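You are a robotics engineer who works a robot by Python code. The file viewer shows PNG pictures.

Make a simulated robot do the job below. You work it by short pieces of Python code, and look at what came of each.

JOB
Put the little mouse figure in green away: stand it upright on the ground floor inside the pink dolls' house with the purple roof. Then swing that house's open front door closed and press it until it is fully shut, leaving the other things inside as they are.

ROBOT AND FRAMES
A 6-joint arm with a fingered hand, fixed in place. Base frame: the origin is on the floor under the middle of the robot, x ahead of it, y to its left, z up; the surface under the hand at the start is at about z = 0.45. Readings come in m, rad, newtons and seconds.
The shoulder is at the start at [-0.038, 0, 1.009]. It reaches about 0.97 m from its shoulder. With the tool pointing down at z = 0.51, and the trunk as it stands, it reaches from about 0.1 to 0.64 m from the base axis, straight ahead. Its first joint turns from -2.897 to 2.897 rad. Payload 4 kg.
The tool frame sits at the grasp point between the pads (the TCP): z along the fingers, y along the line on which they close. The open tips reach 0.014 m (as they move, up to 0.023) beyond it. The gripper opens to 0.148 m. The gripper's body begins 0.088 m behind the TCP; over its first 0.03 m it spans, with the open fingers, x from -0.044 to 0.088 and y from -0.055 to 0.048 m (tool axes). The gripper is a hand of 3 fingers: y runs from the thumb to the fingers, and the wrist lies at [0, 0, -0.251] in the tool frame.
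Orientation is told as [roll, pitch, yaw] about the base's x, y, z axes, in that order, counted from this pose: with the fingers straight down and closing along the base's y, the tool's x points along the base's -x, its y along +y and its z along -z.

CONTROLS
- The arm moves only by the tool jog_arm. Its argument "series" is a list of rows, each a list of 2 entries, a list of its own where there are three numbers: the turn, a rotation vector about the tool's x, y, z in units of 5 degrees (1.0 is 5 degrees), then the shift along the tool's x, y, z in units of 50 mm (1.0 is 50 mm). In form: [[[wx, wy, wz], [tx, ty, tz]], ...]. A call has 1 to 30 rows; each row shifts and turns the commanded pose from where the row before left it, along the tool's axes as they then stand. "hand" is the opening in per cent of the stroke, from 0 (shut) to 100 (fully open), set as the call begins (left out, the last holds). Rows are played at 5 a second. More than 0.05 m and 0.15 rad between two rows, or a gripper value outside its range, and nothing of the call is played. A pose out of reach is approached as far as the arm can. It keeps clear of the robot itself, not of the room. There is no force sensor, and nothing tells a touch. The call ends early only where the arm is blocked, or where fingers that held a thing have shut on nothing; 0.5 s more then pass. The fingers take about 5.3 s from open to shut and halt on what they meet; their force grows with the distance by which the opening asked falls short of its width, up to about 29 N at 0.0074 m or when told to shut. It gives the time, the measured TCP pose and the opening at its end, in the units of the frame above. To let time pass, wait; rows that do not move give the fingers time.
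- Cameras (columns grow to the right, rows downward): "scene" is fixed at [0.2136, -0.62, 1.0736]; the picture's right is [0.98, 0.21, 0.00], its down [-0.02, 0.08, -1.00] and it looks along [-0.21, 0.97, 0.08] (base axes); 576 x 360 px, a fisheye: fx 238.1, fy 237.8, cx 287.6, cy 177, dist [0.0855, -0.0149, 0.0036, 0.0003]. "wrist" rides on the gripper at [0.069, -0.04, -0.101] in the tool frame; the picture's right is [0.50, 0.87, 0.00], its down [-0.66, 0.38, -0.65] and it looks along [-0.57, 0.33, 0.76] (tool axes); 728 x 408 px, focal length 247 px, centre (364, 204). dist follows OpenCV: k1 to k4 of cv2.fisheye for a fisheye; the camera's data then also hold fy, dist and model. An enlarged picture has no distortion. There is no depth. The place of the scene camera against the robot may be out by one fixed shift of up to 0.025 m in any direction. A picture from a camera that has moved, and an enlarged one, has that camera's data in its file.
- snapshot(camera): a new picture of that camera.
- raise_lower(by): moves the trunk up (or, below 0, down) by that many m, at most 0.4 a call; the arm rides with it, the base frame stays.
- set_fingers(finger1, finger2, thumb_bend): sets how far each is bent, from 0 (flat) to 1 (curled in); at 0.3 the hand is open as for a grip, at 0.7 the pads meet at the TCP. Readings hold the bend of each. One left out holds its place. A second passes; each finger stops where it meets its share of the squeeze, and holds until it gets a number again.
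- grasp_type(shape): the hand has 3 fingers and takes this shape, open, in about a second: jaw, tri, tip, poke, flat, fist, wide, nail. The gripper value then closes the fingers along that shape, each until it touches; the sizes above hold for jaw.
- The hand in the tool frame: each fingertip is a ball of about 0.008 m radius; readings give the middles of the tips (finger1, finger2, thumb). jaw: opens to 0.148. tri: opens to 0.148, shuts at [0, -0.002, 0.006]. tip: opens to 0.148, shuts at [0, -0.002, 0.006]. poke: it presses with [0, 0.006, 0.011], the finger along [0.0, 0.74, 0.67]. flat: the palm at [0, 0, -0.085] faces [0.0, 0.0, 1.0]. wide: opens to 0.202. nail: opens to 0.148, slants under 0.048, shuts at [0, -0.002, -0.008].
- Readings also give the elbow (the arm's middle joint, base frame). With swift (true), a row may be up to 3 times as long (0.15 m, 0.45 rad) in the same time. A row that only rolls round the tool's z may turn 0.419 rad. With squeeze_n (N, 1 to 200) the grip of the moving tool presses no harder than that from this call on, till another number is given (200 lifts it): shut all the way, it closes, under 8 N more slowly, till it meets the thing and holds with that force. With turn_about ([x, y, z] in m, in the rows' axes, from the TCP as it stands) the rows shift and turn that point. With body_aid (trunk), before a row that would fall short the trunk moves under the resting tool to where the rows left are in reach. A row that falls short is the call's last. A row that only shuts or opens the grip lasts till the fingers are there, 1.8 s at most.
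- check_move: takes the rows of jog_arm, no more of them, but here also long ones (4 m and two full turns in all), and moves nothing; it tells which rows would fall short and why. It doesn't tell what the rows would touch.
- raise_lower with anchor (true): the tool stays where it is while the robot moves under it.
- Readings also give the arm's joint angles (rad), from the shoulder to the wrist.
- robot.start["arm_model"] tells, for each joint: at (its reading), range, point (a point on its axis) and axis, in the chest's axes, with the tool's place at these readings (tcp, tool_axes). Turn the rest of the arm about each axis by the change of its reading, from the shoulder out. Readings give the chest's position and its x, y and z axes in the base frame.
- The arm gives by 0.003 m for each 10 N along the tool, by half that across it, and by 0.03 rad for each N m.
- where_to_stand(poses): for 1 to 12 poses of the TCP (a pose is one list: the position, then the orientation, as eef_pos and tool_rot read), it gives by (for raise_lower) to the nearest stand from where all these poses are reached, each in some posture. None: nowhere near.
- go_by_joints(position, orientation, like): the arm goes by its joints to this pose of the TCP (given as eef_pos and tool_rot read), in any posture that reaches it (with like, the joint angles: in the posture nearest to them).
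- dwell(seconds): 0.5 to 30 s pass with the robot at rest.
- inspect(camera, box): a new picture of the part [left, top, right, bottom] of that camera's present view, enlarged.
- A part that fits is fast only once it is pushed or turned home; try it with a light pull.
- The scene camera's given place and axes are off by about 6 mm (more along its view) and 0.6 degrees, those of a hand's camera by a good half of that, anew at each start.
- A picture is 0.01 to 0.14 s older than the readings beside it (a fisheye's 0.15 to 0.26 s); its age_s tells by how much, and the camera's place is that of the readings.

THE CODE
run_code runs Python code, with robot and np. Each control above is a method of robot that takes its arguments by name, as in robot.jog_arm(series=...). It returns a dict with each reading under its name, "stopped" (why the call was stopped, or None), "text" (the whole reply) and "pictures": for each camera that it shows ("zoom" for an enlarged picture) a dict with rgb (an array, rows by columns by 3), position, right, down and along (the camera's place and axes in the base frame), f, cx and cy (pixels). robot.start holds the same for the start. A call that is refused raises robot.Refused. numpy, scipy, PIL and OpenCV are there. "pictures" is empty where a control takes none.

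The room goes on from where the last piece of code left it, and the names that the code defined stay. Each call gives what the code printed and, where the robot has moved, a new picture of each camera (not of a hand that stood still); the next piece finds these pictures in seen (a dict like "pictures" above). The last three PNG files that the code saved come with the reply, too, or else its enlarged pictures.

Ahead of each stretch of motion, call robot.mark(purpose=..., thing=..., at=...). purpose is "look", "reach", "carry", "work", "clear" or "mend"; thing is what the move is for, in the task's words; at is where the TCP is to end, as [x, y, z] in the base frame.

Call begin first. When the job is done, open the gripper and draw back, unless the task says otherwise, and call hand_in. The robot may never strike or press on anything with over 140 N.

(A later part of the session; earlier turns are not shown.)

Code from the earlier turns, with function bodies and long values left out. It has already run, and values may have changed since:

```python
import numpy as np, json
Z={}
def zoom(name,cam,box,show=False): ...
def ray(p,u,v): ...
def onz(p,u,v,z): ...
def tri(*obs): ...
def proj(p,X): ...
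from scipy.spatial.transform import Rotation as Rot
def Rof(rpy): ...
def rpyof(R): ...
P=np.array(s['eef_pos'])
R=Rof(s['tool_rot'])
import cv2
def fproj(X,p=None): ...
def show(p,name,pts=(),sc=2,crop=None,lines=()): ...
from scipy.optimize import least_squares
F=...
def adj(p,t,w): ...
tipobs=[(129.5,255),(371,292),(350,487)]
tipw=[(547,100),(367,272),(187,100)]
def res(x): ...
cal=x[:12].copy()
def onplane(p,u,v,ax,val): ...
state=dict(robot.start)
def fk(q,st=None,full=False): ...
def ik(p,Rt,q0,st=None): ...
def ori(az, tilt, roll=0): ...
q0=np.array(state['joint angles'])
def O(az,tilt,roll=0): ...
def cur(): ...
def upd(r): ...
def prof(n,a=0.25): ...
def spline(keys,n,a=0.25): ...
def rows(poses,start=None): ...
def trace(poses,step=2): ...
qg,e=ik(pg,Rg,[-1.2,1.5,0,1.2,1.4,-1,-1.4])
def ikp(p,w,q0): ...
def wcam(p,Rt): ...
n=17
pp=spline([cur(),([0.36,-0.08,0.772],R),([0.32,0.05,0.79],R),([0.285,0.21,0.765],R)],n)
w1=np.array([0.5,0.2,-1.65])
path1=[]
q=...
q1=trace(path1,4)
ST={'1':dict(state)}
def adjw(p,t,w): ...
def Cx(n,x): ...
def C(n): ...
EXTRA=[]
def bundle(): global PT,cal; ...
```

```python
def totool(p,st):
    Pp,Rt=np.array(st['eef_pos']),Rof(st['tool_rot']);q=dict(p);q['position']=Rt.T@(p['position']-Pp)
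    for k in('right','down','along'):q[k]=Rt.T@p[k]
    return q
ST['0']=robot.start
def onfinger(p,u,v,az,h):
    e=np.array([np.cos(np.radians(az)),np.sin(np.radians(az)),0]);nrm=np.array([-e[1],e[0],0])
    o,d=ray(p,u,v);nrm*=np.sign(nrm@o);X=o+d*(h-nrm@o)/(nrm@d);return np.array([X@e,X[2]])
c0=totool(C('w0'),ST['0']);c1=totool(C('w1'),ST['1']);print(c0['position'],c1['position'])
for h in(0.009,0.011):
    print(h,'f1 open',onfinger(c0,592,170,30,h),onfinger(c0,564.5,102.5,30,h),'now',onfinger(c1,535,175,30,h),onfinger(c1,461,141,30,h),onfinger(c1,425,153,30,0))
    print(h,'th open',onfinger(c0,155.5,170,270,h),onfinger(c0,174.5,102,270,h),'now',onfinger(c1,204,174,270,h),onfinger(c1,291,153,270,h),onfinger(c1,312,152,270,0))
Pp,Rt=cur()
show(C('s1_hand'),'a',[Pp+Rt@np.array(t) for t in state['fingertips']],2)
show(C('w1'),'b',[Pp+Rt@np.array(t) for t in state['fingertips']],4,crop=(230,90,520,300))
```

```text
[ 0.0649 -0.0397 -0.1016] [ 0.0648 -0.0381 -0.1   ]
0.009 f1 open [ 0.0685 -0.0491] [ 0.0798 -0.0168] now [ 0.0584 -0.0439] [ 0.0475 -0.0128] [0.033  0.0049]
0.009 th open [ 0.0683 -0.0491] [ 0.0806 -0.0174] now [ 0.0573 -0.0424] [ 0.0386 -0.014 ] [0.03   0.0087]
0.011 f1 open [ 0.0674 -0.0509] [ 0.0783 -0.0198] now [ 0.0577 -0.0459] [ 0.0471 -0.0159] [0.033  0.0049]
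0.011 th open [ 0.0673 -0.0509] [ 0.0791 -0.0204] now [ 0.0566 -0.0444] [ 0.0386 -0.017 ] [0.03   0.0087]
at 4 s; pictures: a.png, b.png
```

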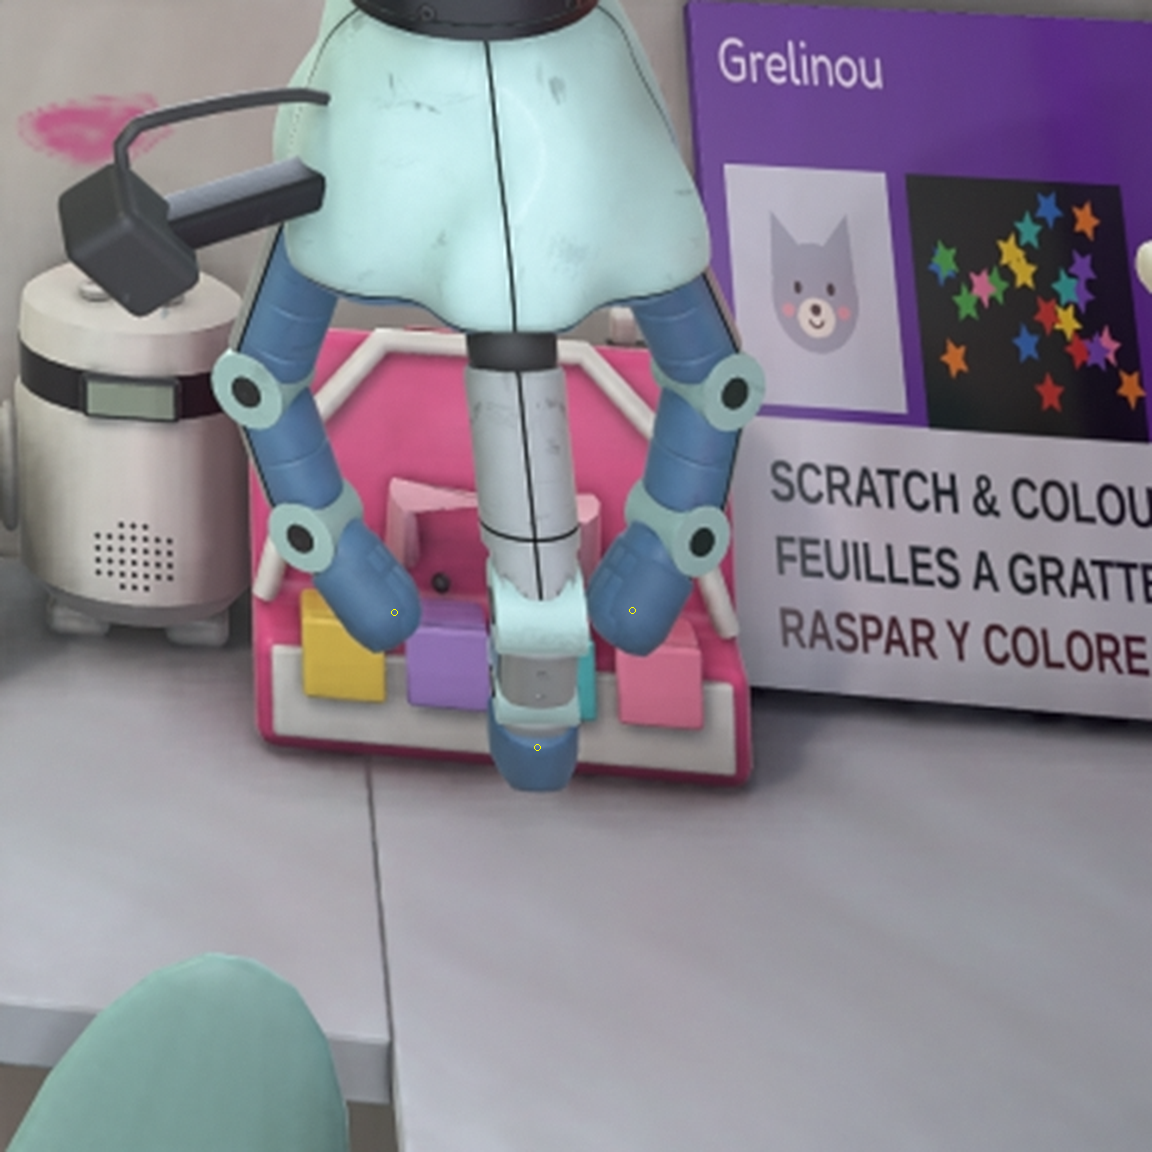

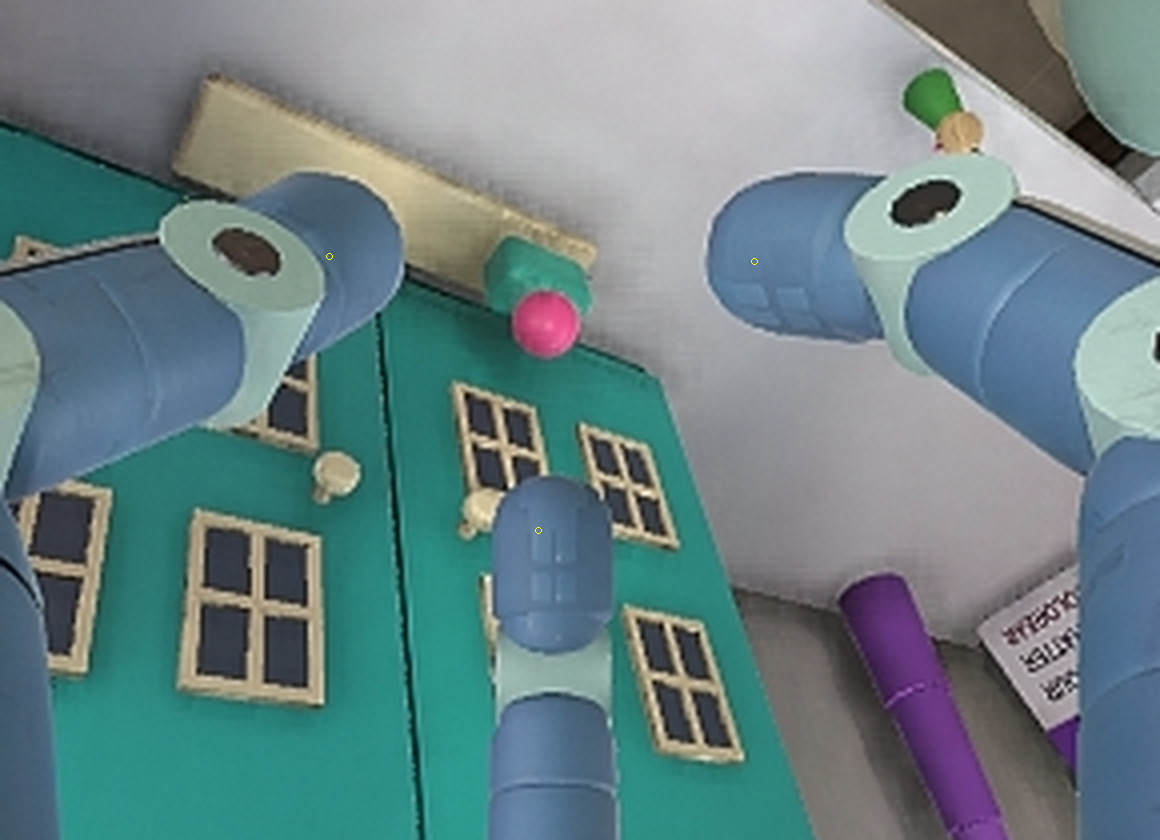

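```python
head=np.array([0.2858,0.497,0.4845])
Rg=O(-12,58);pg=head-0.07*Rg[:,2]+np.array([0,0,0.008])
q1=np.array(state['joint angles'])
qg,e=ik(pg,Rg,[-1.2,1.5,0,1.2,1.4,-1,-1.4]);print(qg,e)
for u in np.linspace(0,1,11):
    p,Rt,J=fk(q1+(qg-q1)*u,full=True);print(round(u,1),p,Rt[:,2],'wrist',J[5],'cam',wcam(p,Rt)['position'])
print('chair ear tip R',tri((C('s_chair'),372,128),(C('w1'),531,127)), 'ear mid',tri((C('s_chair'),343,255),(C('w1'),526,85)))
print(ik(head-0.004*Rg[:,2],Rg,qg))
```

```text
[-1.3514  1.5751  0.      1.0881  1.7213 -1.2325 -1.5138] 3.775108473083678e-08
0.0 [0.2846 0.2089 0.7651] [ 0.0442  0.2165 -0.9753] wrist [0.2735 0.1546 1.0095] cam [0.2132 0.1455 0.8513]
0.1 [0.3317 0.2671 0.7452] [ 0.165   0.2536 -0.9531] wrist [0.2904 0.2035 0.9841] cam [0.247  0.2058 0.8202]
0.2 [0.3677 0.3236 0.7245] [ 0.2805  0.2721 -0.9205] wrist [0.2974 0.2554 0.9552] cam [0.2712 0.2669 0.7881]
0.3 [0.3914 0.3763 0.7027] [ 0.3886  0.2712 -0.8806] wrist [0.294  0.3083 0.9234] cam [0.2849 0.3265 0.755 ]
0.4 [0.4023 0.4233 0.6796] [ 0.4877  0.2509 -0.8361] wrist [0.2801 0.3604 0.8892] cam [0.2877 0.3822 0.7212]
0.5 [0.4004 0.4628 0.6553] [ 0.5763  0.2124 -0.7892] wrist [0.256  0.4096 0.8531] cam [0.2795 0.4321 0.6867]
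0.6 [0.3861 0.4935 0.63  ] [ 0.653   0.1572 -0.7408] wrist [0.2224 0.4541 0.8157] cam [0.2607 0.474  0.6517]
0.7 [0.3601 0.5141 0.6042] [ 0.717   0.0878 -0.6915] wrist [0.1804 0.4921 0.7775] cam [0.2323 0.5065 0.6167]
0.8 [0.3239 0.5237 0.5783] [ 0.7678  0.0069 -0.6407] wrist [0.1315 0.522  0.7389] cam [0.1953 0.5281 0.5819]
0.9 [0.2791 0.5222 0.5532] [ 0.8051 -0.0823 -0.5874] wrist [0.0773 0.5428 0.7004] cam [0.1515 0.538  0.548 ]
1.0 [0.2277 0.5093 0.5296] [ 0.8295 -0.1763 -0.5299] wrist [0.0198 0.5535 0.6624] cam [0.1026 0.5358 0.5155]
chair ear tip R (array([0.2222, 0.5827, 0.5122]), [0.0074, 0.0074]) ear mid (array([0.1847, 0.6403, 0.3742]), [0.0017, 0.0017])
(array([-1.2411,  1.6827,  0.    ,  0.9382,  1.6425, -1.1846, -1.5649]), np.float64(1.9611098294625426e-08))
at 4 s; pictures: none, as the robot has not moved
```

```python
def contour(p,seed,tol=(4,4,4)):
    im=cv2.GaussianBlur(p['rgb'],(3,3),0).astype(int)
    m=((im[...,1]-im[...,0]>10)&(im[...,1]-im[...,2]<25)&(im[...,1]-im[...,2]>-8)).astype(np.uint8)
    nlab,lab=cv2.connectedComponents(m);m=(lab==lab[seed[1],seed[0]]).astype(np.uint8)
    c=max(cv2.findContours(m,cv2.RETR_EXTERNAL,cv2.CHAIN_APPROX_NONE)[0],key=len)[:,0];return m,c
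ms,cs_=contour(Z['s_chair'],(343,255));m1,c1_=contour(Z['w1'],(526,85));m0,c0_=contour(Z['w0'],(712,160))
print(ms.sum(),m1.sum(),m0.sum(),cs_.min(0),cs_.max(0),c1_.min(0),c1_.max(0),c0_.min(0),c0_.max(0))
def projN(p,X):
    d=X-p['position'];a=d@p['along'];return np.c_[p['cx']+p['f']*(d@p['right'])/a,p['cy']+p['f']*(d@p['down'])/a]
G=np.stack(np.meshgrid(np.arange(.08,.3,.004),np.arange(.45,.8,.004),np.arange(.25,.6,.004)),-1).reshape(-1,3)
ok=np.ones(len(G),bool)
for nme,m in(('s_chair',ms),('w1',m1),('w0',m0)):
    uv=np.round(projN(C(nme),G)).astype(int);ins=(uv[:,0]>=0)&(uv[:,0]<m.shape[1])&(uv[:,1]>=0)&(uv[:,1]<m.shape[0])
    md=cv2.dilate(m,np.ones((3,3),np.uint8));v=np.ones(len(G),bool) if nme=='w0' else np.zeros(len(G),bool);v[ins]=md[uv[ins,1],uv[ins,0]]>0;ok&=v
H=G[ok]
for z in np.arange(.40,.54,.02):
    h=H[(H[:,2]>=z)&(H[:,2]<z+.02)]
    if len(h):print(round(z,2),h.min(0),h.max(0))
print('ledge near corner',tri((C('s1_house'),206,42),(C('w1'),121,326)))
print('teal base',onplane(C('w1'),220,118,2,0.45),onplane(C('w1'),395,185,2,0.45))
```

```text
29902 4283 2737 [265 124] [418 382] [495  42] [557 129] [682 124] [727 205]
0.4 [0.128 0.506 0.402] [0.248 0.742 0.418]
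0.42 [0.132 0.49  0.422] [0.252 0.714 0.438]
0.44 [0.136 0.474 0.442] [0.252 0.686 0.458]
0.46 [0.14  0.458 0.462] [0.252 0.662 0.478]
0.48 [0.144 0.45  0.482] [0.248 0.634 0.498]
0.5 [0.148 0.45  0.502] [0.248 0.61  0.518]
0.52 [0.156 0.45  0.522] [0.244 0.566 0.538]
0.54 [0.168 0.45  0.542] [0.244 0.522 0.558]
ledge near corner (array([0.4804, 0.1133, 0.7747]), [0.0018, 0.0018])
teal base [0.4946 0.1212 0.45  ] [0.4957 0.4977 0.45  ]
at 4 s; pictures: none, as the robot has not moved
```

```python
obs=[]
for nme,c,keep in(('s_chair',cs_,lambda u,v:v<340),('w1',c1_,lambda u,v:v>55),('w0',c0_,lambda u,v:690<u<725)):
    cc=[x for x in c if keep(*x)];cc=cc[::max(1,len(cc)//40)]
    obs+=[ray(C(nme),u+.5,v+.5) for u,v in cc]
Oo=np.array([o for o,d in obs]);Dd=np.array([d for o,d in obs])
def fe(x):
    Rr=Rot.from_rotvec(x[6:9]).as_matrix();o=(Oo-x[:3])@Rr/x[3:6];d=Dd@Rr/x[3:6];d/=np.linalg.norm(d,axis=1)[:,None]
    return np.r_[(np.linalg.norm(np.cross(o,d),axis=1)-1)/0.03,(x[4]-0.012)/0.004,x[8]/0.05]
so=least_squares(fe,[.185,.64,.38,.055,.012,.12,0.1,0.2,0]);x=so.x;print(x,np.sqrt((so.fun**2).mean()))
U=np.random.randn(20000,3);U/=np.linalg.norm(U,axis=1)[:,None];EAR=x[:3]+(U*x[3:6])@Rot.from_rotvec(x[6:9]).as_matrix().T
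print(EAR.min(0),EAR.max(0),EAR[EAR[:,2].argmax()])
def handpts(w=0.0445):
    out=[];k=(w-0.0445)/2
    for az,dip in((30,0.0472),(150,0.0472),(270,0.0386)):
        e=np.array([np.cos(np.radians(az)),np.sin(np.radians(az)),0]);z=np.array([0,0,1.])
        J=[0.025*e-0.135*z,0.037*e-0.09*z,(0.058+0.2*k)*e-0.045*z,(dip+0.65*k)*e-0.015*z,(0.030+k)*e+0.006*z]
        for a,b,ra,rb in zip(J[:-1],J[1:],(.012,.012,.011,.010),(.012,.011,.010,.0085)):
            for t in np.linspace(0,1,8): out.append([*(a+(b-a)*t),ra+(rb-ra)*t])
    out.append([0.0735,-0.0425,-0.108,0.016]);out.append([0.05,-0.029,-0.112,0.01]);out.append([0.065,-0.038,-0.128,0.005])
    for zz in np.arange(-0.125,-0.24,-0.015): out.append([0,0,zz,0.036])
    out.append([0,0,-0.251,0.06])
    return np.array(out)
def handw(p,Rt,w=0.0445):
    h=handpts(w);return p+h[:,:3]@Rt.T,h[:,3]
from scipy.spatial import cKDTree
T=cKDTree(EAR)
for az in(-12,-6):
  for b in(0.07,0.03,0.004):
    X,rr=handw(head-b*O(az,58)[:,2],O(az,58));d=T.query(X)[0]-rr;print(az,b,d.min(),X[d.argmin()])
print(max((lambda X,rr:(X[:,0]+rr).max())(*handw(*fk(q1+(qg-q1)*u))) for u in np.linspace(0,1,21)))
```

```text
[0.1858 0.6146 0.3906 0.0566 0.0114 0.1185 0.1034 0.3296 0.0214] 0.5442991771193275
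[0.1199 0.5982 0.2776] [0.2517 0.6309 0.5036] [0.2151 0.6029 0.5036]
-12 0.07 0.03007867911207471 [0.1858 0.5696 0.5208]
-12 0.03 0.026276943968108587 [0.219  0.5626 0.4997]
-12 0.004 0.03207537862576909 [0.2406 0.558  0.4859]
-6 0.07 0.04074146408502294 [0.1827 0.557  0.5192]
-6 0.03 0.03341888724608884 [0.2125 0.5552 0.4997]
-6 0.004 0.03612883791636311 [0.2344 0.5529 0.4859]
0.4437599843472276
at 4 s; pictures: none, as the robot has not moved
```

```python
Rg=O(-9,58);pg=head-0.06*Rg[:,2]+np.array([0,0,0.006])
qg,e=ik(pg,Rg,qg);print(qg,e,min((lambda X,rr:(T.query(X)[0]-rr).min())(*handw(*fk(q1+(qg-q1)*u))) for u in np.linspace(0,1,21)))
robot.mark(purpose='reach',thing='little mouse figure in green',at=[0.283,0.497,0.487])
r=upd(robot.go_by_joints(position=pg.tolist(),orientation=rpyof(Rg).tolist(),like=qg.tolist()))
print(pg,rpyof(Rg))
```

```text
[-1.3329  1.5682  0.      1.1412  1.6453 -1.1999 -1.4788] 1.0336893548123663e-08 0.034673380530018366
time: 6.9
eef_pos: [0.2366, 0.5042, 0.5228]
tool_rot: [0.674, -0.822, -0.986]
grip_width: 0.0447
shape: jaw
bend: [0.58, 0.58, 0.58]
fingertips: [[0.0257, 0.0152, 0.0058], [-0.0262, 0.015, 0.0048], [0.0005, -0.0296, 0.0063]]
joint angles: [-1.333, 1.567, 0.0, 1.141, 1.649, -1.201, -1.482]
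elbow: [0.0432, 0.3624, 0.9566]
trunk travel left (down, up): [-0.158, 0.159]
chest position: [-0.067, -0.0, 1.0149]
chest axes: [[0.9811, 0.0001, -0.1933], [-0.0001, 1.0, 0.0], [0.1933, 0.0, 0.9811]]
[0.2355 0.505  0.5223] [ 0.6748 -0.8248 -0.9853]
at 7 s; pictures: scene, wrist
```

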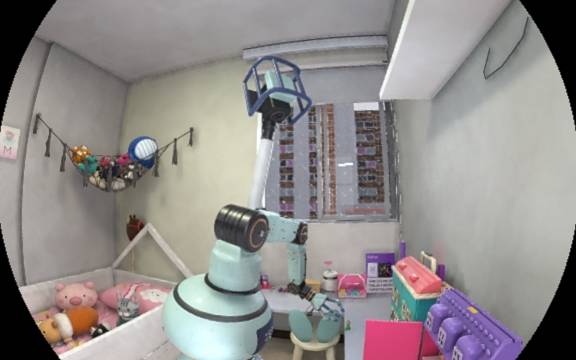

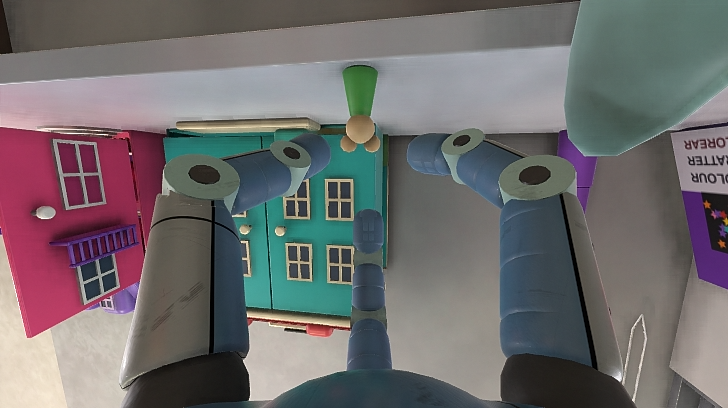

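```python
Z['w2']=seen['wrist'];ST['2']=dict(state)
zoom('w2_mouse','wrist',[280,55,460,160]);zoom('s2_hand','scene',[318,292,358,335]);zoom('w2_door','wrist',[0,115,170,345]);zoom('w2_f','wrist',[270,120,470,260])
Pp,Rt=cur();tips=[Pp+Rt@np.array(t) for t in state['fingertips']]
show(C('w2_mouse'),'a',tips+[PT['mouse_head'],PT['mouse_base']],2);show(C('s2_hand'),'b',tips+[PT['mouse_head']],2);show(C('w2_door'),'c',[PT['door_top_free'],PT['door_bot_hinge']],2)
```

```text
w2_mouse {'position': array([0.1082, 0.5237, 0.5084]), 'right': array([ 0.1593,  0.9873, -0.0005]), 'down': array([-0.1507,  0.0248,  0.9883]), 'along': array([ 0.9756, -0.1575,  0.1527]), 'f': np.float64(960.6), 'cx': np.float64(340.7), 'cy': np.float64(579.0), 'age_s': np.float64(0.117), 'rgb': (408, 728, 3)}
s2_hand {'position': array([ 0.2136, -0.62  ,  1.0736]), 'right': array([0.9778, 0.2097, 0.    ]), 'down': array([-0.0176,  0.082 , -0.9965]), 'along': array([-0.209 ,  0.9743,  0.0839]), 'f': np.float64(2148.8), 'cx': np.float64(-226.8), 'cy': np.float64(-1094.0), 'age_s': np.float64(0.178), 'rgb': (576, 576, 3)}
w2_door {'position': array([0.1082, 0.5237, 0.5084]), 'right': array([ 0.1593,  0.9873, -0.0005]), 'down': array([-0.1507,  0.0248,  0.9883]), 'along': array([ 0.9756, -0.1575,  0.1527]), 'f': np.float64(438.5), 'cx': np.float64(645.7), 'cy': np.float64(157.9), 'age_s': np.float64(0.117), 'rgb': (408, 728, 3)}
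w2_f {'position': array([0.1082, 0.5237, 0.5084]), 'right': array([ 0.1593,  0.9873, -0.0005]), 'down': array([-0.1507,  0.0248,  0.9883]), 'along': array([ 0.9756, -0.1575,  0.1527]), 'f': np.float64(720.4), 'cx': np.float64(346.5), 'cy': np.float64(244.8), 'age_s': np.float64(0.117), 'rgb': (408, 728, 3)}
at 7 s; pictures: a.png, b.png, c.png
```

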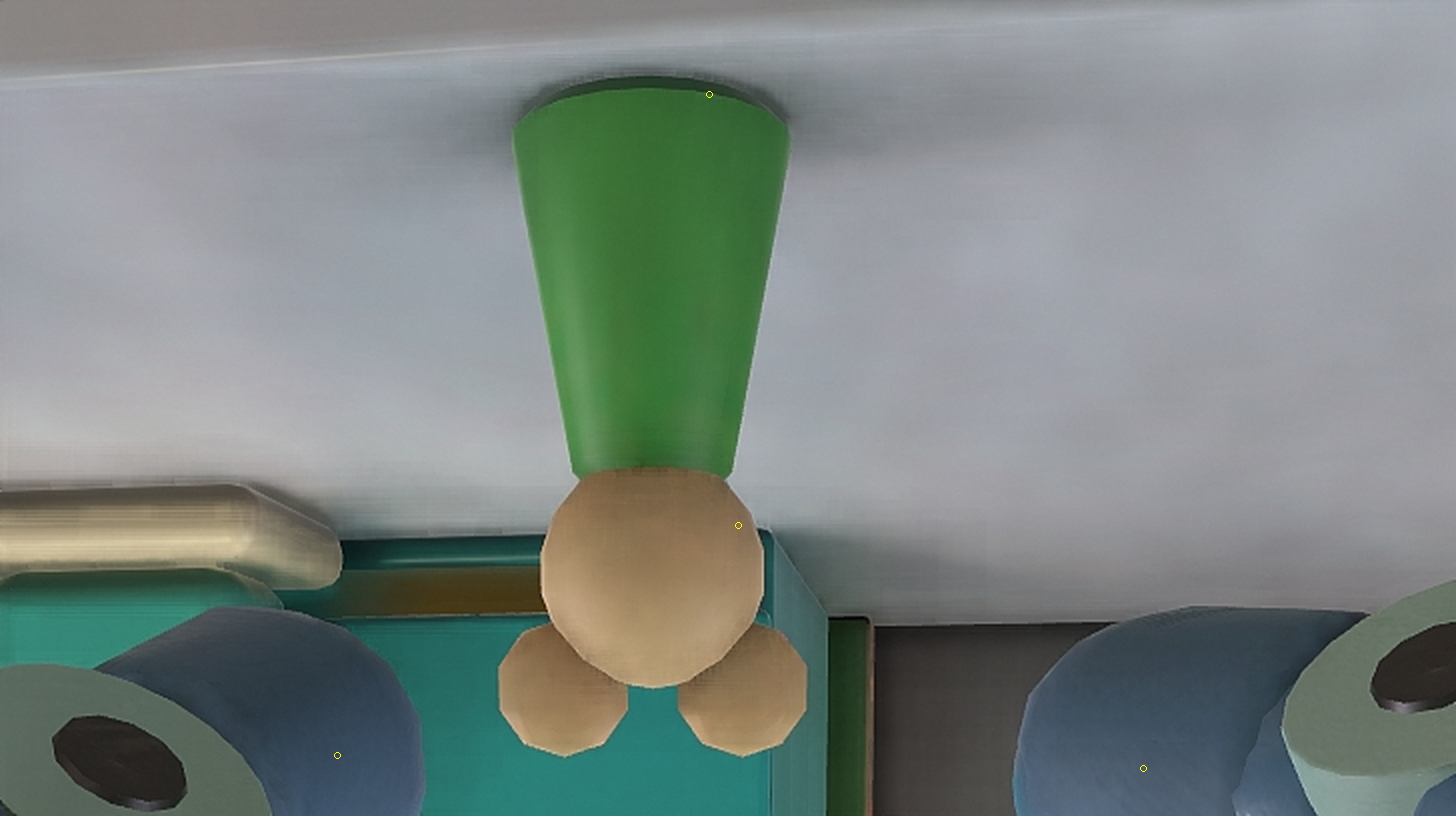

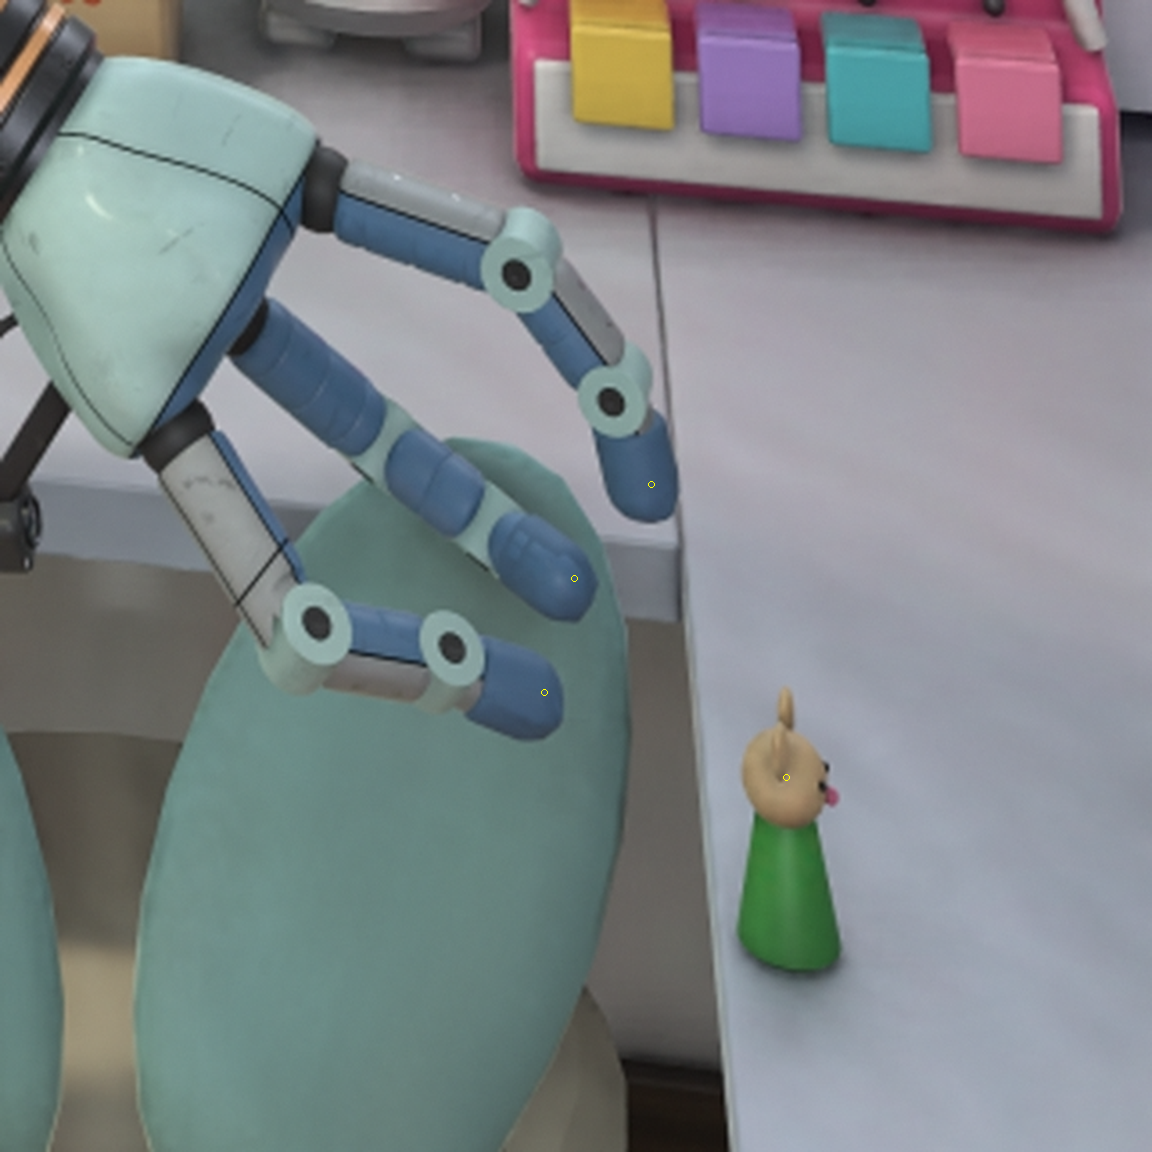

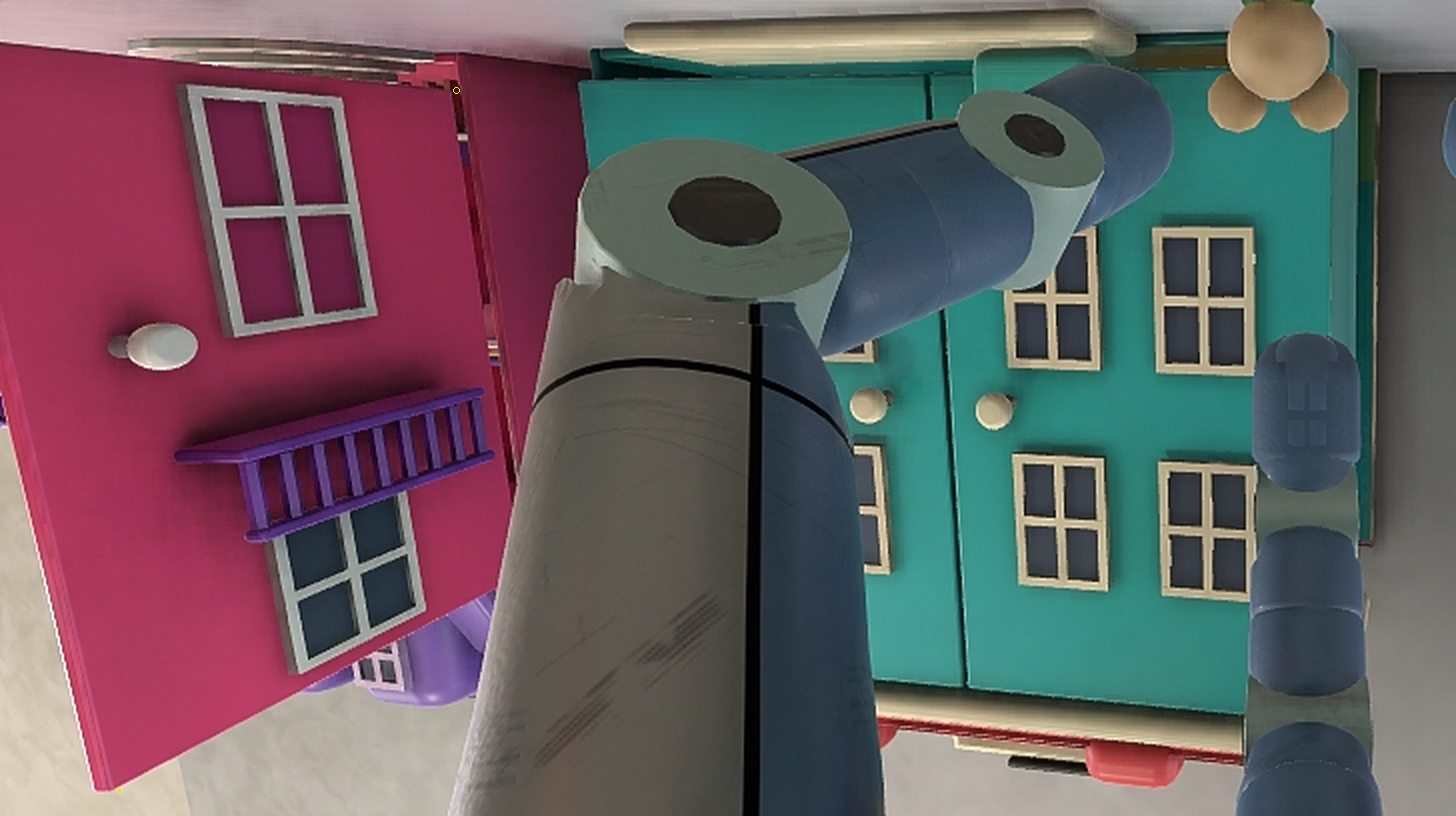

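```python
F['mouse_head']+= [('w2_mouse',326,286.5),('s2_hand',392.5,388.5)]
F['mouse_base']+= [('w2_mouse',325.5,59)]
F['mouse_ear_near']+=[('w2_mouse',281.5,344.5)]
F['door_top_free']+=[('w2_door',52,394)]
F['teal_knob']+=[('w2_door',434,202.5)]
F['teal_knob2']=[('w2_door',497,205.5),('s1_house',136.5,90)]
F['knob_open']=[('w2_door',81,173),('w1_door',221.5,50)]
DISC=[('s1_hand','1',30,-1,'fP',247,394),('s1_hand','1',30,-1,'fD',299,538),('s1_hand','1',150,1,'fP',735,393),('s1_hand','1',150,1,'fD',702,542),
('s2_hand','2',150,1,'fP',516,275),('s2_hand','2',150,1,'fD',611,401),('s2_hand','2',270,-1,'tP',316,623),('s2_hand','2',270,-1,'tD',451,648),
('w1_door','1',30,-1,'fP',1321,433),('w1_door','1',30,-1,'fD',1140,347),('w1_door','1',270,1,'tP',505,431),('w1_door','1',270,1,'tD',721,379),
('w2_door','2',270,1,'tP',725,210),('w2_door','2',270,1,'tD',1034,135),
('s1_hand','1',30,0,'T',385,613),('s1_hand','1',150,0,'T',630,618),('s1_hand','1',270,0,'T',535,752),
('s2_hand','2',150,0,'T',644,487),('s2_hand','2',30,0,'T',563,584),('s2_hand','2',270,0,'T',529,702),
('w2','2',30,0,'T',850,305),('w2','2',270,0,'T',627.4,305),('w2','2',150,0,'T',736,446)]
def stof(n): return n[1] if n[1].isdigit() else '0'
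def bundle():
    global cal,PT,DP,HG
    names=list(F);sk=sorted(ST);ns=len(sk)
    def unpack(x):
        hg=dict(zip(['fP','fD','tP','tD','T'],x[12:27].reshape(5,3)))
        dp=dict(zip(sk,x[27:27+9*ns].reshape(ns,9)));return hg,dp,x[27+9*ns:].reshape(-1,3)
    cn=set(o[0] for n in names for o in F[n])|set(d[0] for d in DISC)
    def res(x):
        hg,dp,X=unpack(x);r=[]
        cams={c:(Cx(c,x) if c[0]=='s' else adj(Cx(c,x),dp[stof(c)][:3],dp[stof(c)][3:6])) for c in cn}
        for n,Xi in zip(names,X):
            for c,u,v in F[n]: r+=list((proj(cams[c],Xi)-[u,v])/max(0.7,Z[c]['f']*(0.0006 if c[0]=='s' else 0.0012)))
        for c,k,az,sd,j,u,v in DISC:
            e=np.array([np.cos(np.radians(az)),np.sin(np.radians(az)),0]);nn=np.array([-e[1],e[0],0]);g=hg[j]
            Xi=np.array(ST[k]['eef_pos'])+dp[k][6:]+Rof(ST[k]['tool_rot'])@(e*g[0]+[0,0,g[1]]+nn*sd*g[2])
            dep=(Xi-cams[c]['position'])@cams[c]['along']
            r+=list((proj(cams[c],Xi)-[u/2,v/2])*dep/Z[c]['f']/(0.001 if j=='T' else 0.0004))
        r+=list(x[:3]/0.02)+list(x[3:6]/0.007)+list(x[6:9]/0.003)+list(x[9:12]/0.004)
        r+=list((hg['T']-[0.031,0.006,0])/[0.002,0.001,1])+[(hg[j][2]-0.010)/0.002 for j in('fP','fD','tP','tD')]
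        for k in sk: r+=list(dp[k]/([0.0006]*3+[0.002]*3+[0.0006]*3))
        return np.array(r)
    x0=np.r_[cal,[.058,-.045,.01,.047,-.015,.01,.057,-.044,.01,.039,-.015,.01,.031,.006,0],np.zeros(9*ns),np.concatenate([tri(*[(Cx(c,cal),u,v) for c,u,v in F[n]])[0] for n in names])]
    sol=least_squares(res,x0);x=sol.x;cal=x[:12].copy();HG,DP,X=unpack(x);PT=dict(zip(names,X))
    print(x[:12],np.round(np.abs(sol.fun).max(),2),np.round(np.sqrt((sol.fun**2).mean()),2));print(HG);print(DP)
    for n in names:print(n,PT[n],[np.round(proj(C(c),PT[n])-[u,v],1).tolist() for c,u,v in F[n]])
def C(n):
    p=Cx(n,cal);k=stof(n)
    return p if n[0]=='s' or k not in DP else adj(p,DP[k][:3],DP[k][3:6])
bundle()
print(totool(Z['w2'],ST['2'])['position'],totool(Z['w1'],ST['1'])['position'],totool(Z['w0'],ST['0'])['position'])
```

```text
[ 0.0153 -0.0102  0.0154  0.0138  0.0061  0.0003 -0.0024  0.0042  0.0046 -0.0017  0.0005  0.0004] 1.97 0.57
{'fP': array([ 0.0562, -0.0438,  0.009 ]), 'fD': array([ 0.0458, -0.0116,  0.0083]), 'tP': array([ 0.0576, -0.0439,  0.0087]), 'tD': array([ 0.0394, -0.0153,  0.008 ]), 'T': array([ 0.0311,  0.0059, -0.    ])}
{'0': array([ 0.    , -0.    ,  0.0002,  0.0013,  0.0007, -0.001 ,  0.    , -0.    ,  0.    ]), '1': array([ 0.0003, -0.0008,  0.0002, -0.0027,  0.0001, -0.0016, -0.0003,  0.0005, -0.0008]), '2': array([ 0.0008,  0.0006, -0.    , -0.0017, -0.0015,  0.0022, -0.0009, -0.0003,  0.0004])}
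door_top_free [0.319  0.0729 0.7228] [[-0.2, 0.4], [-0.1, 0.4], [0.0, -0.2], [-0.0, 0.2]]
door_bot_hinge [0.4839 0.0436 0.4692] [[-0.0, 0.0], [-0.0, 0.0]]
mouse_head [0.287  0.491  0.4885] [[0.6, -0.0], [0.9, -0.9], [-2.3, 2.4], [0.1, -0.1], [0.4, 0.2]]
floor_corner [0.4935 0.0409 0.4544] [[-0.2, 0.1], [-0.1, 0.2]]
knob [ 0.4725 -0.1521  0.5702] [[-0.1, 0.1], [-0.0, 0.1]]
win_top_far [ 0.4827 -0.1813  0.7122] [[0.5, -0.6], [0.0, -0.3]]
win_bot_far [ 0.4814 -0.1816  0.6487] [[0.7, -0.5], [0.1, -0.4]]
win_bot_near [ 0.4819 -0.2355  0.6489] [[-0.3, 0.2], [-0.0, 0.1]]
win_top_near [ 0.4819 -0.2353  0.7127] [[0.2, -0.2], [0.0, -0.1]]
dorm_bot_near [ 0.4717 -0.1386  0.7488] [[-0.4, 0.7], [0.1, 0.5]]
dorm_top_near [ 0.472  -0.1388  0.788 ] [[0.2, -0.6], [-0.1, -0.3]]
rail_far [ 0.4614 -0.16    0.6454] [[-0.1, 0.1], [-0.0, 0.1]]
cdoor_top_hinge [ 0.4882 -0.2922  0.7223] [[0.0, -0.0], [0.0, -0.0]]
step_top_far [0.4918 0.0094 0.4627] [[-0.1, 0.1], [-0.1, 0.1]]
lowwin_bot_far [ 0.4813 -0.1819  0.4791] [[0.6, -0.3], [0.2, -0.4]]
door_top_hinge [0.4838 0.044  0.722 ] [[0.0, 0.2], [-0.3, 0.7], [0.1, 0.4]]
step_top_near [ 0.4904 -0.0842  0.4641] [[-0.1, 0.3], [0.1, -0.3]]
teal_knob [0.4686 0.2683 0.6173] [[0.2, -0.8], [0.6, -0.1], [0.1, 0.4]]
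upfloor_corner [0.4955 0.0377 0.6015] [[-0.9, 0.9], [-0.1, 1.0]]
mouse_nose [0.2971 0.4896 0.4863] [[0.3, -2.3], [0.1, -0.9], [-1.2, 0.4]]
mouse_base [0.2862 0.4911 0.4511] [[0.5, 0.9], [-1.0, 1.8], [0.2, 0.4]]
mouse_ear_near [0.2853 0.4832 0.4987] [[-0.8, -1.0], [-1.5, -0.3], [-0.7, -0.8], [0.1, 0.1]]
teal_knob2 [0.4679 0.3303 0.6166] [[-0.1, -0.2], [0.0, -0.3]]
knob_open [0.3481 0.0846 0.5722] [[0.2, 0.1], [0.0, -0.3]]
[ 0.0699 -0.0415 -0.1023] [ 0.0703 -0.0389 -0.0992] [ 0.0704 -0.0405 -0.1008]
at 7 s; pictures: none, as the robot has not moved
```

```python
head=PT['mouse_head']-DP['2'][6:]
pgr=head-0.0045*Rg[:,2];print(pgr)
Pp,Rt=cur()
path=spline([(Pp,Rt),(pgr-0.025*Rg[:,2]+[0,0.001,0.003],Rg),(pgr,Rg)],7,0.4)
robot.mark(purpose='reach',thing='little mouse figure in green',at=pgr.tolist())
r=upd(robot.jog_arm(series=rows(path)))
ST['3']=dict(state)
zoom('w3_mouse','wrist',[270,80,470,260]);zoom('s3_hand','scene',[330,305,362,337])
Pp,Rt=cur();tips=[Pp+Rt@np.array(t) for t in state['fingertips']]
show(C('w3_mouse'),'a',tips+[PT['mouse_head'],Pp+0.0045*Rt[:,2]],2);show(C('s3_hand'),'b',tips+[Pp+0.0045*Rt[:,2]],2)
```

```text
[0.2841 0.4919 0.4905]
time: 8.8
eef_pos: [0.283, 0.4927, 0.4902]
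tool_rot: [0.673, -0.824, -0.984]
grip_width: 0.0447
shape: jaw
bend: [0.58, 0.58, 0.58]
fingertips: [[0.0257, 0.0152, 0.0058], [-0.0262, 0.015, 0.0048], [0.0005, -0.0296, 0.0063]]
joint angles: [-1.236, 1.637, 0.0, 1.049, 1.571, -1.159, -1.506]
elbow: [0.0701, 0.3506, 0.9237]
joints allow a turn about the tool's z of: [4.363, -1.396]
trunk travel left (down, up): [-0.158, 0.159]
chest position: [-0.0671, -0.0, 1.0148]
chest axes: [[0.9812, 0.0, -0.1932], [0.0, 1.0, 0.0], [0.1932, 0.0, 0.9812]]
w3_mouse {'position': array([0.1565, 0.5115, 0.4758]), 'right': array([ 0.1566,  0.9877, -0.0023]), 'down': array([-0.1489,  0.026 ,  0.9885]), 'along': array([ 0.9763, -0.1545,  0.1511]), 'f': np.float64(560.3), 'cx': np.float64(350.4), 'cy': np.float64(281.1), 'age_s': np.float64(0.12), 'rgb': (408, 728, 3)}
s3_hand {'position': array([ 0.2136, -0.62  ,  1.0736]), 'right': array([0.9778, 0.2097, 0.    ]), 'down': array([-0.0176,  0.082 , -0.9965]), 'along': array([-0.209 ,  0.9743,  0.0839]), 'f': np.float64(2148.8), 'cx': np.float64(-311.8), 'cy': np.float64(-1185.0), 'age_s': np.float64(0.18), 'rgb': (576, 576, 3)}
at 9 s; pictures: scene, wrist, a.png, b.png
```

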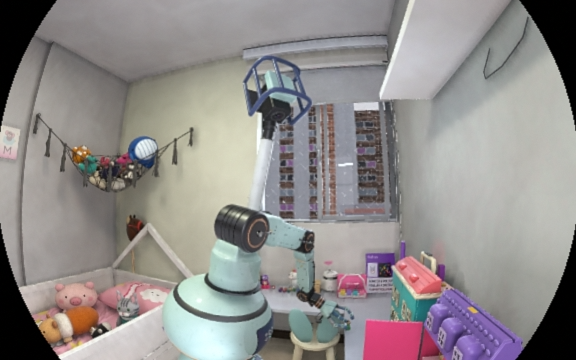

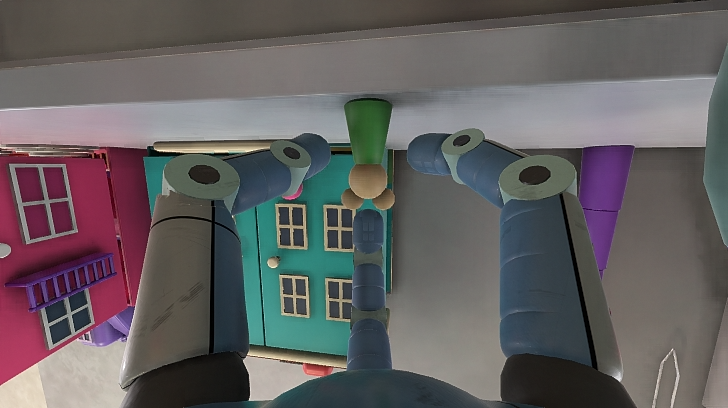

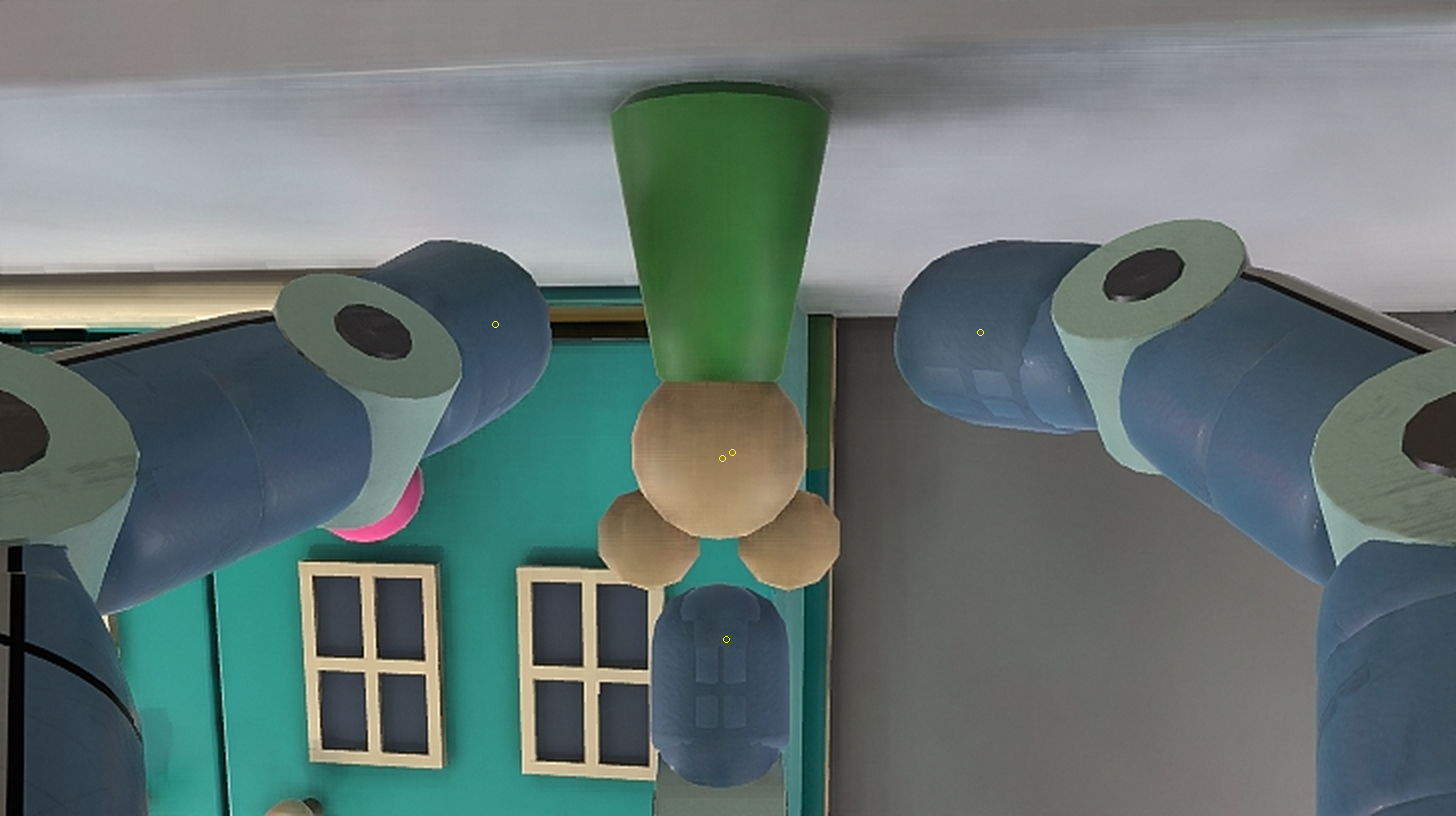

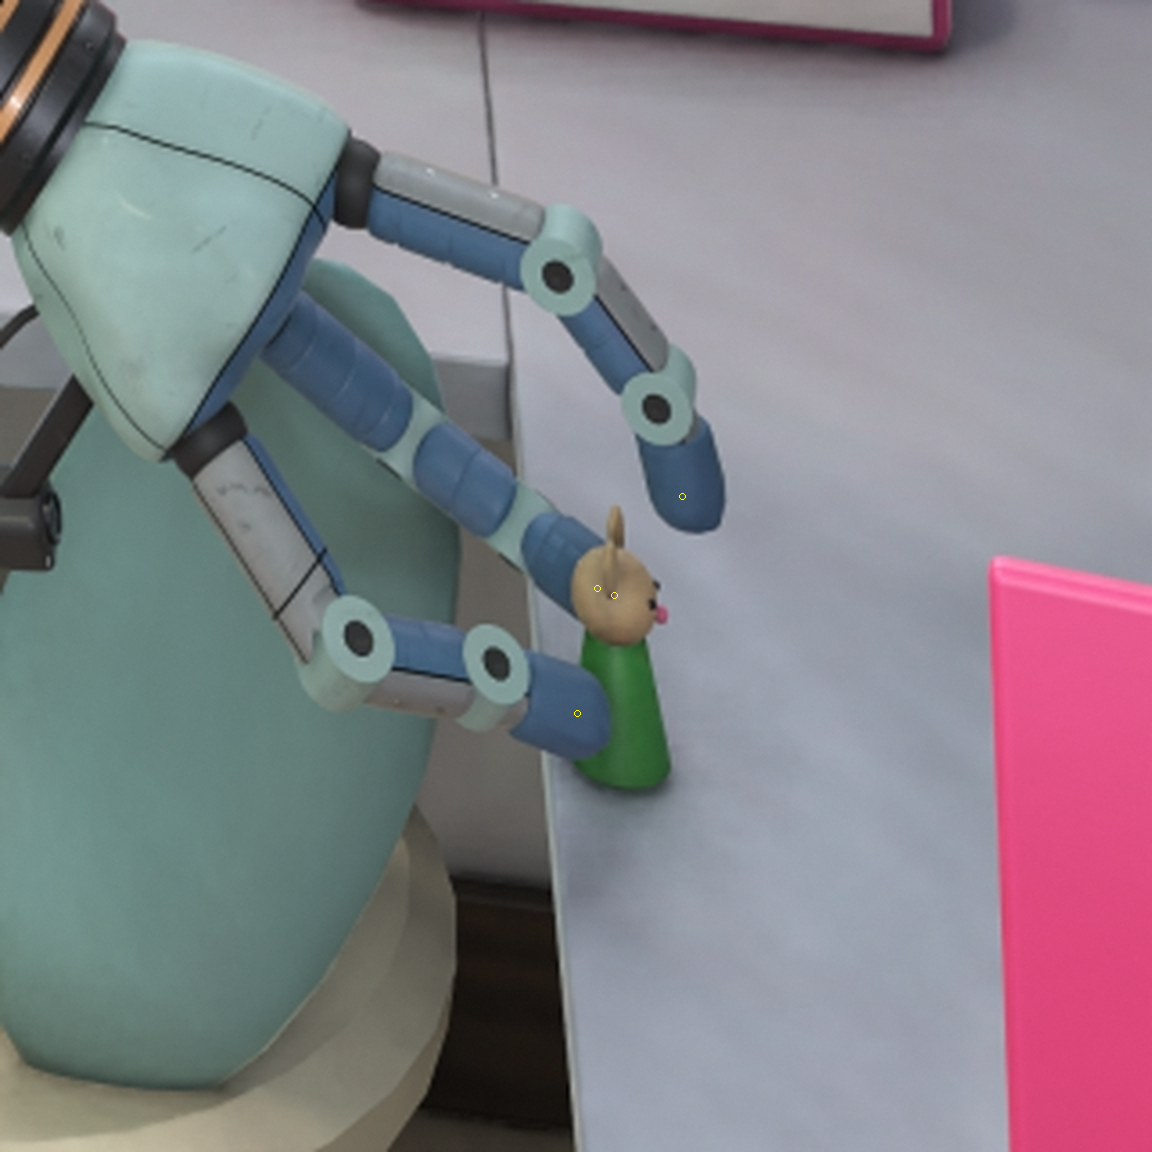

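```python
Z0=[[0,0,0],[0,0,0]]
r=upd(robot.jog_arm(series=[Z0],hand=0,squeeze_n=5))
ST['4']=dict(state)
zoom('w4_mouse','wrist',[270,80,470,260]);zoom('s4_hand','scene',[330,305,362,337])
show(C('w4_mouse'),'a',[],2);show(C('s4_hand'),'b',[],2)
```

```text
time: 10.4
eef_pos: [0.2831, 0.4928, 0.4902]
tool_rot: [0.673, -0.824, -0.984]
grip_width: 0.0153
shape: jaw
bend: [0.65, 0.66, 0.66]
fingertips: [[0.0135, 0.0091, 0.0057], [-0.0139, 0.008, 0.0064], [0.0001, -0.0147, 0.006]]
joint angles: [-1.236, 1.637, 0.0, 1.049, 1.569, -1.157, -1.506]
elbow: [0.0701, 0.3506, 0.9237]
joints allow a turn about the tool's z of: [4.363, -1.396]
trunk travel left (down, up): [-0.158, 0.159]
chest position: [-0.0671, -0.0, 1.0148]
chest axes: [[0.9812, 0.0, -0.1932], [0.0, 1.0, 0.0], [0.1932, 0.0, 0.9812]]
w4_mouse {'position': array([0.1566, 0.5116, 0.4757]), 'right': array([ 0.1566,  0.9877, -0.0022]), 'down': array([-0.1489,  0.0258,  0.9885]), 'along': array([ 0.9763, -0.1545,  0.1511]), 'f': np.float64(560.3), 'cx': np.float64(350.4), 'cy': np.float64(281.1), 'age_s': np.float64(0.121), 'rgb': (408, 728, 3)}
s4_hand {'position': array([ 0.2136, -0.62  ,  1.0736]), 'right': array([0.9778, 0.2097, 0.    ]), 'down': array([-0.0176,  0.082 , -0.9965]), 'along': array([-0.209 ,  0.9743,  0.0839]), 'f': np.float64(2148.8), 'cx': np.float64(-311.8), 'cy': np.float64(-1185.0), 'age_s': np.float64(0.182), 'rgb': (576, 576, 3)}
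at 10 s; pictures: scene, wrist, a.png, b.png
```

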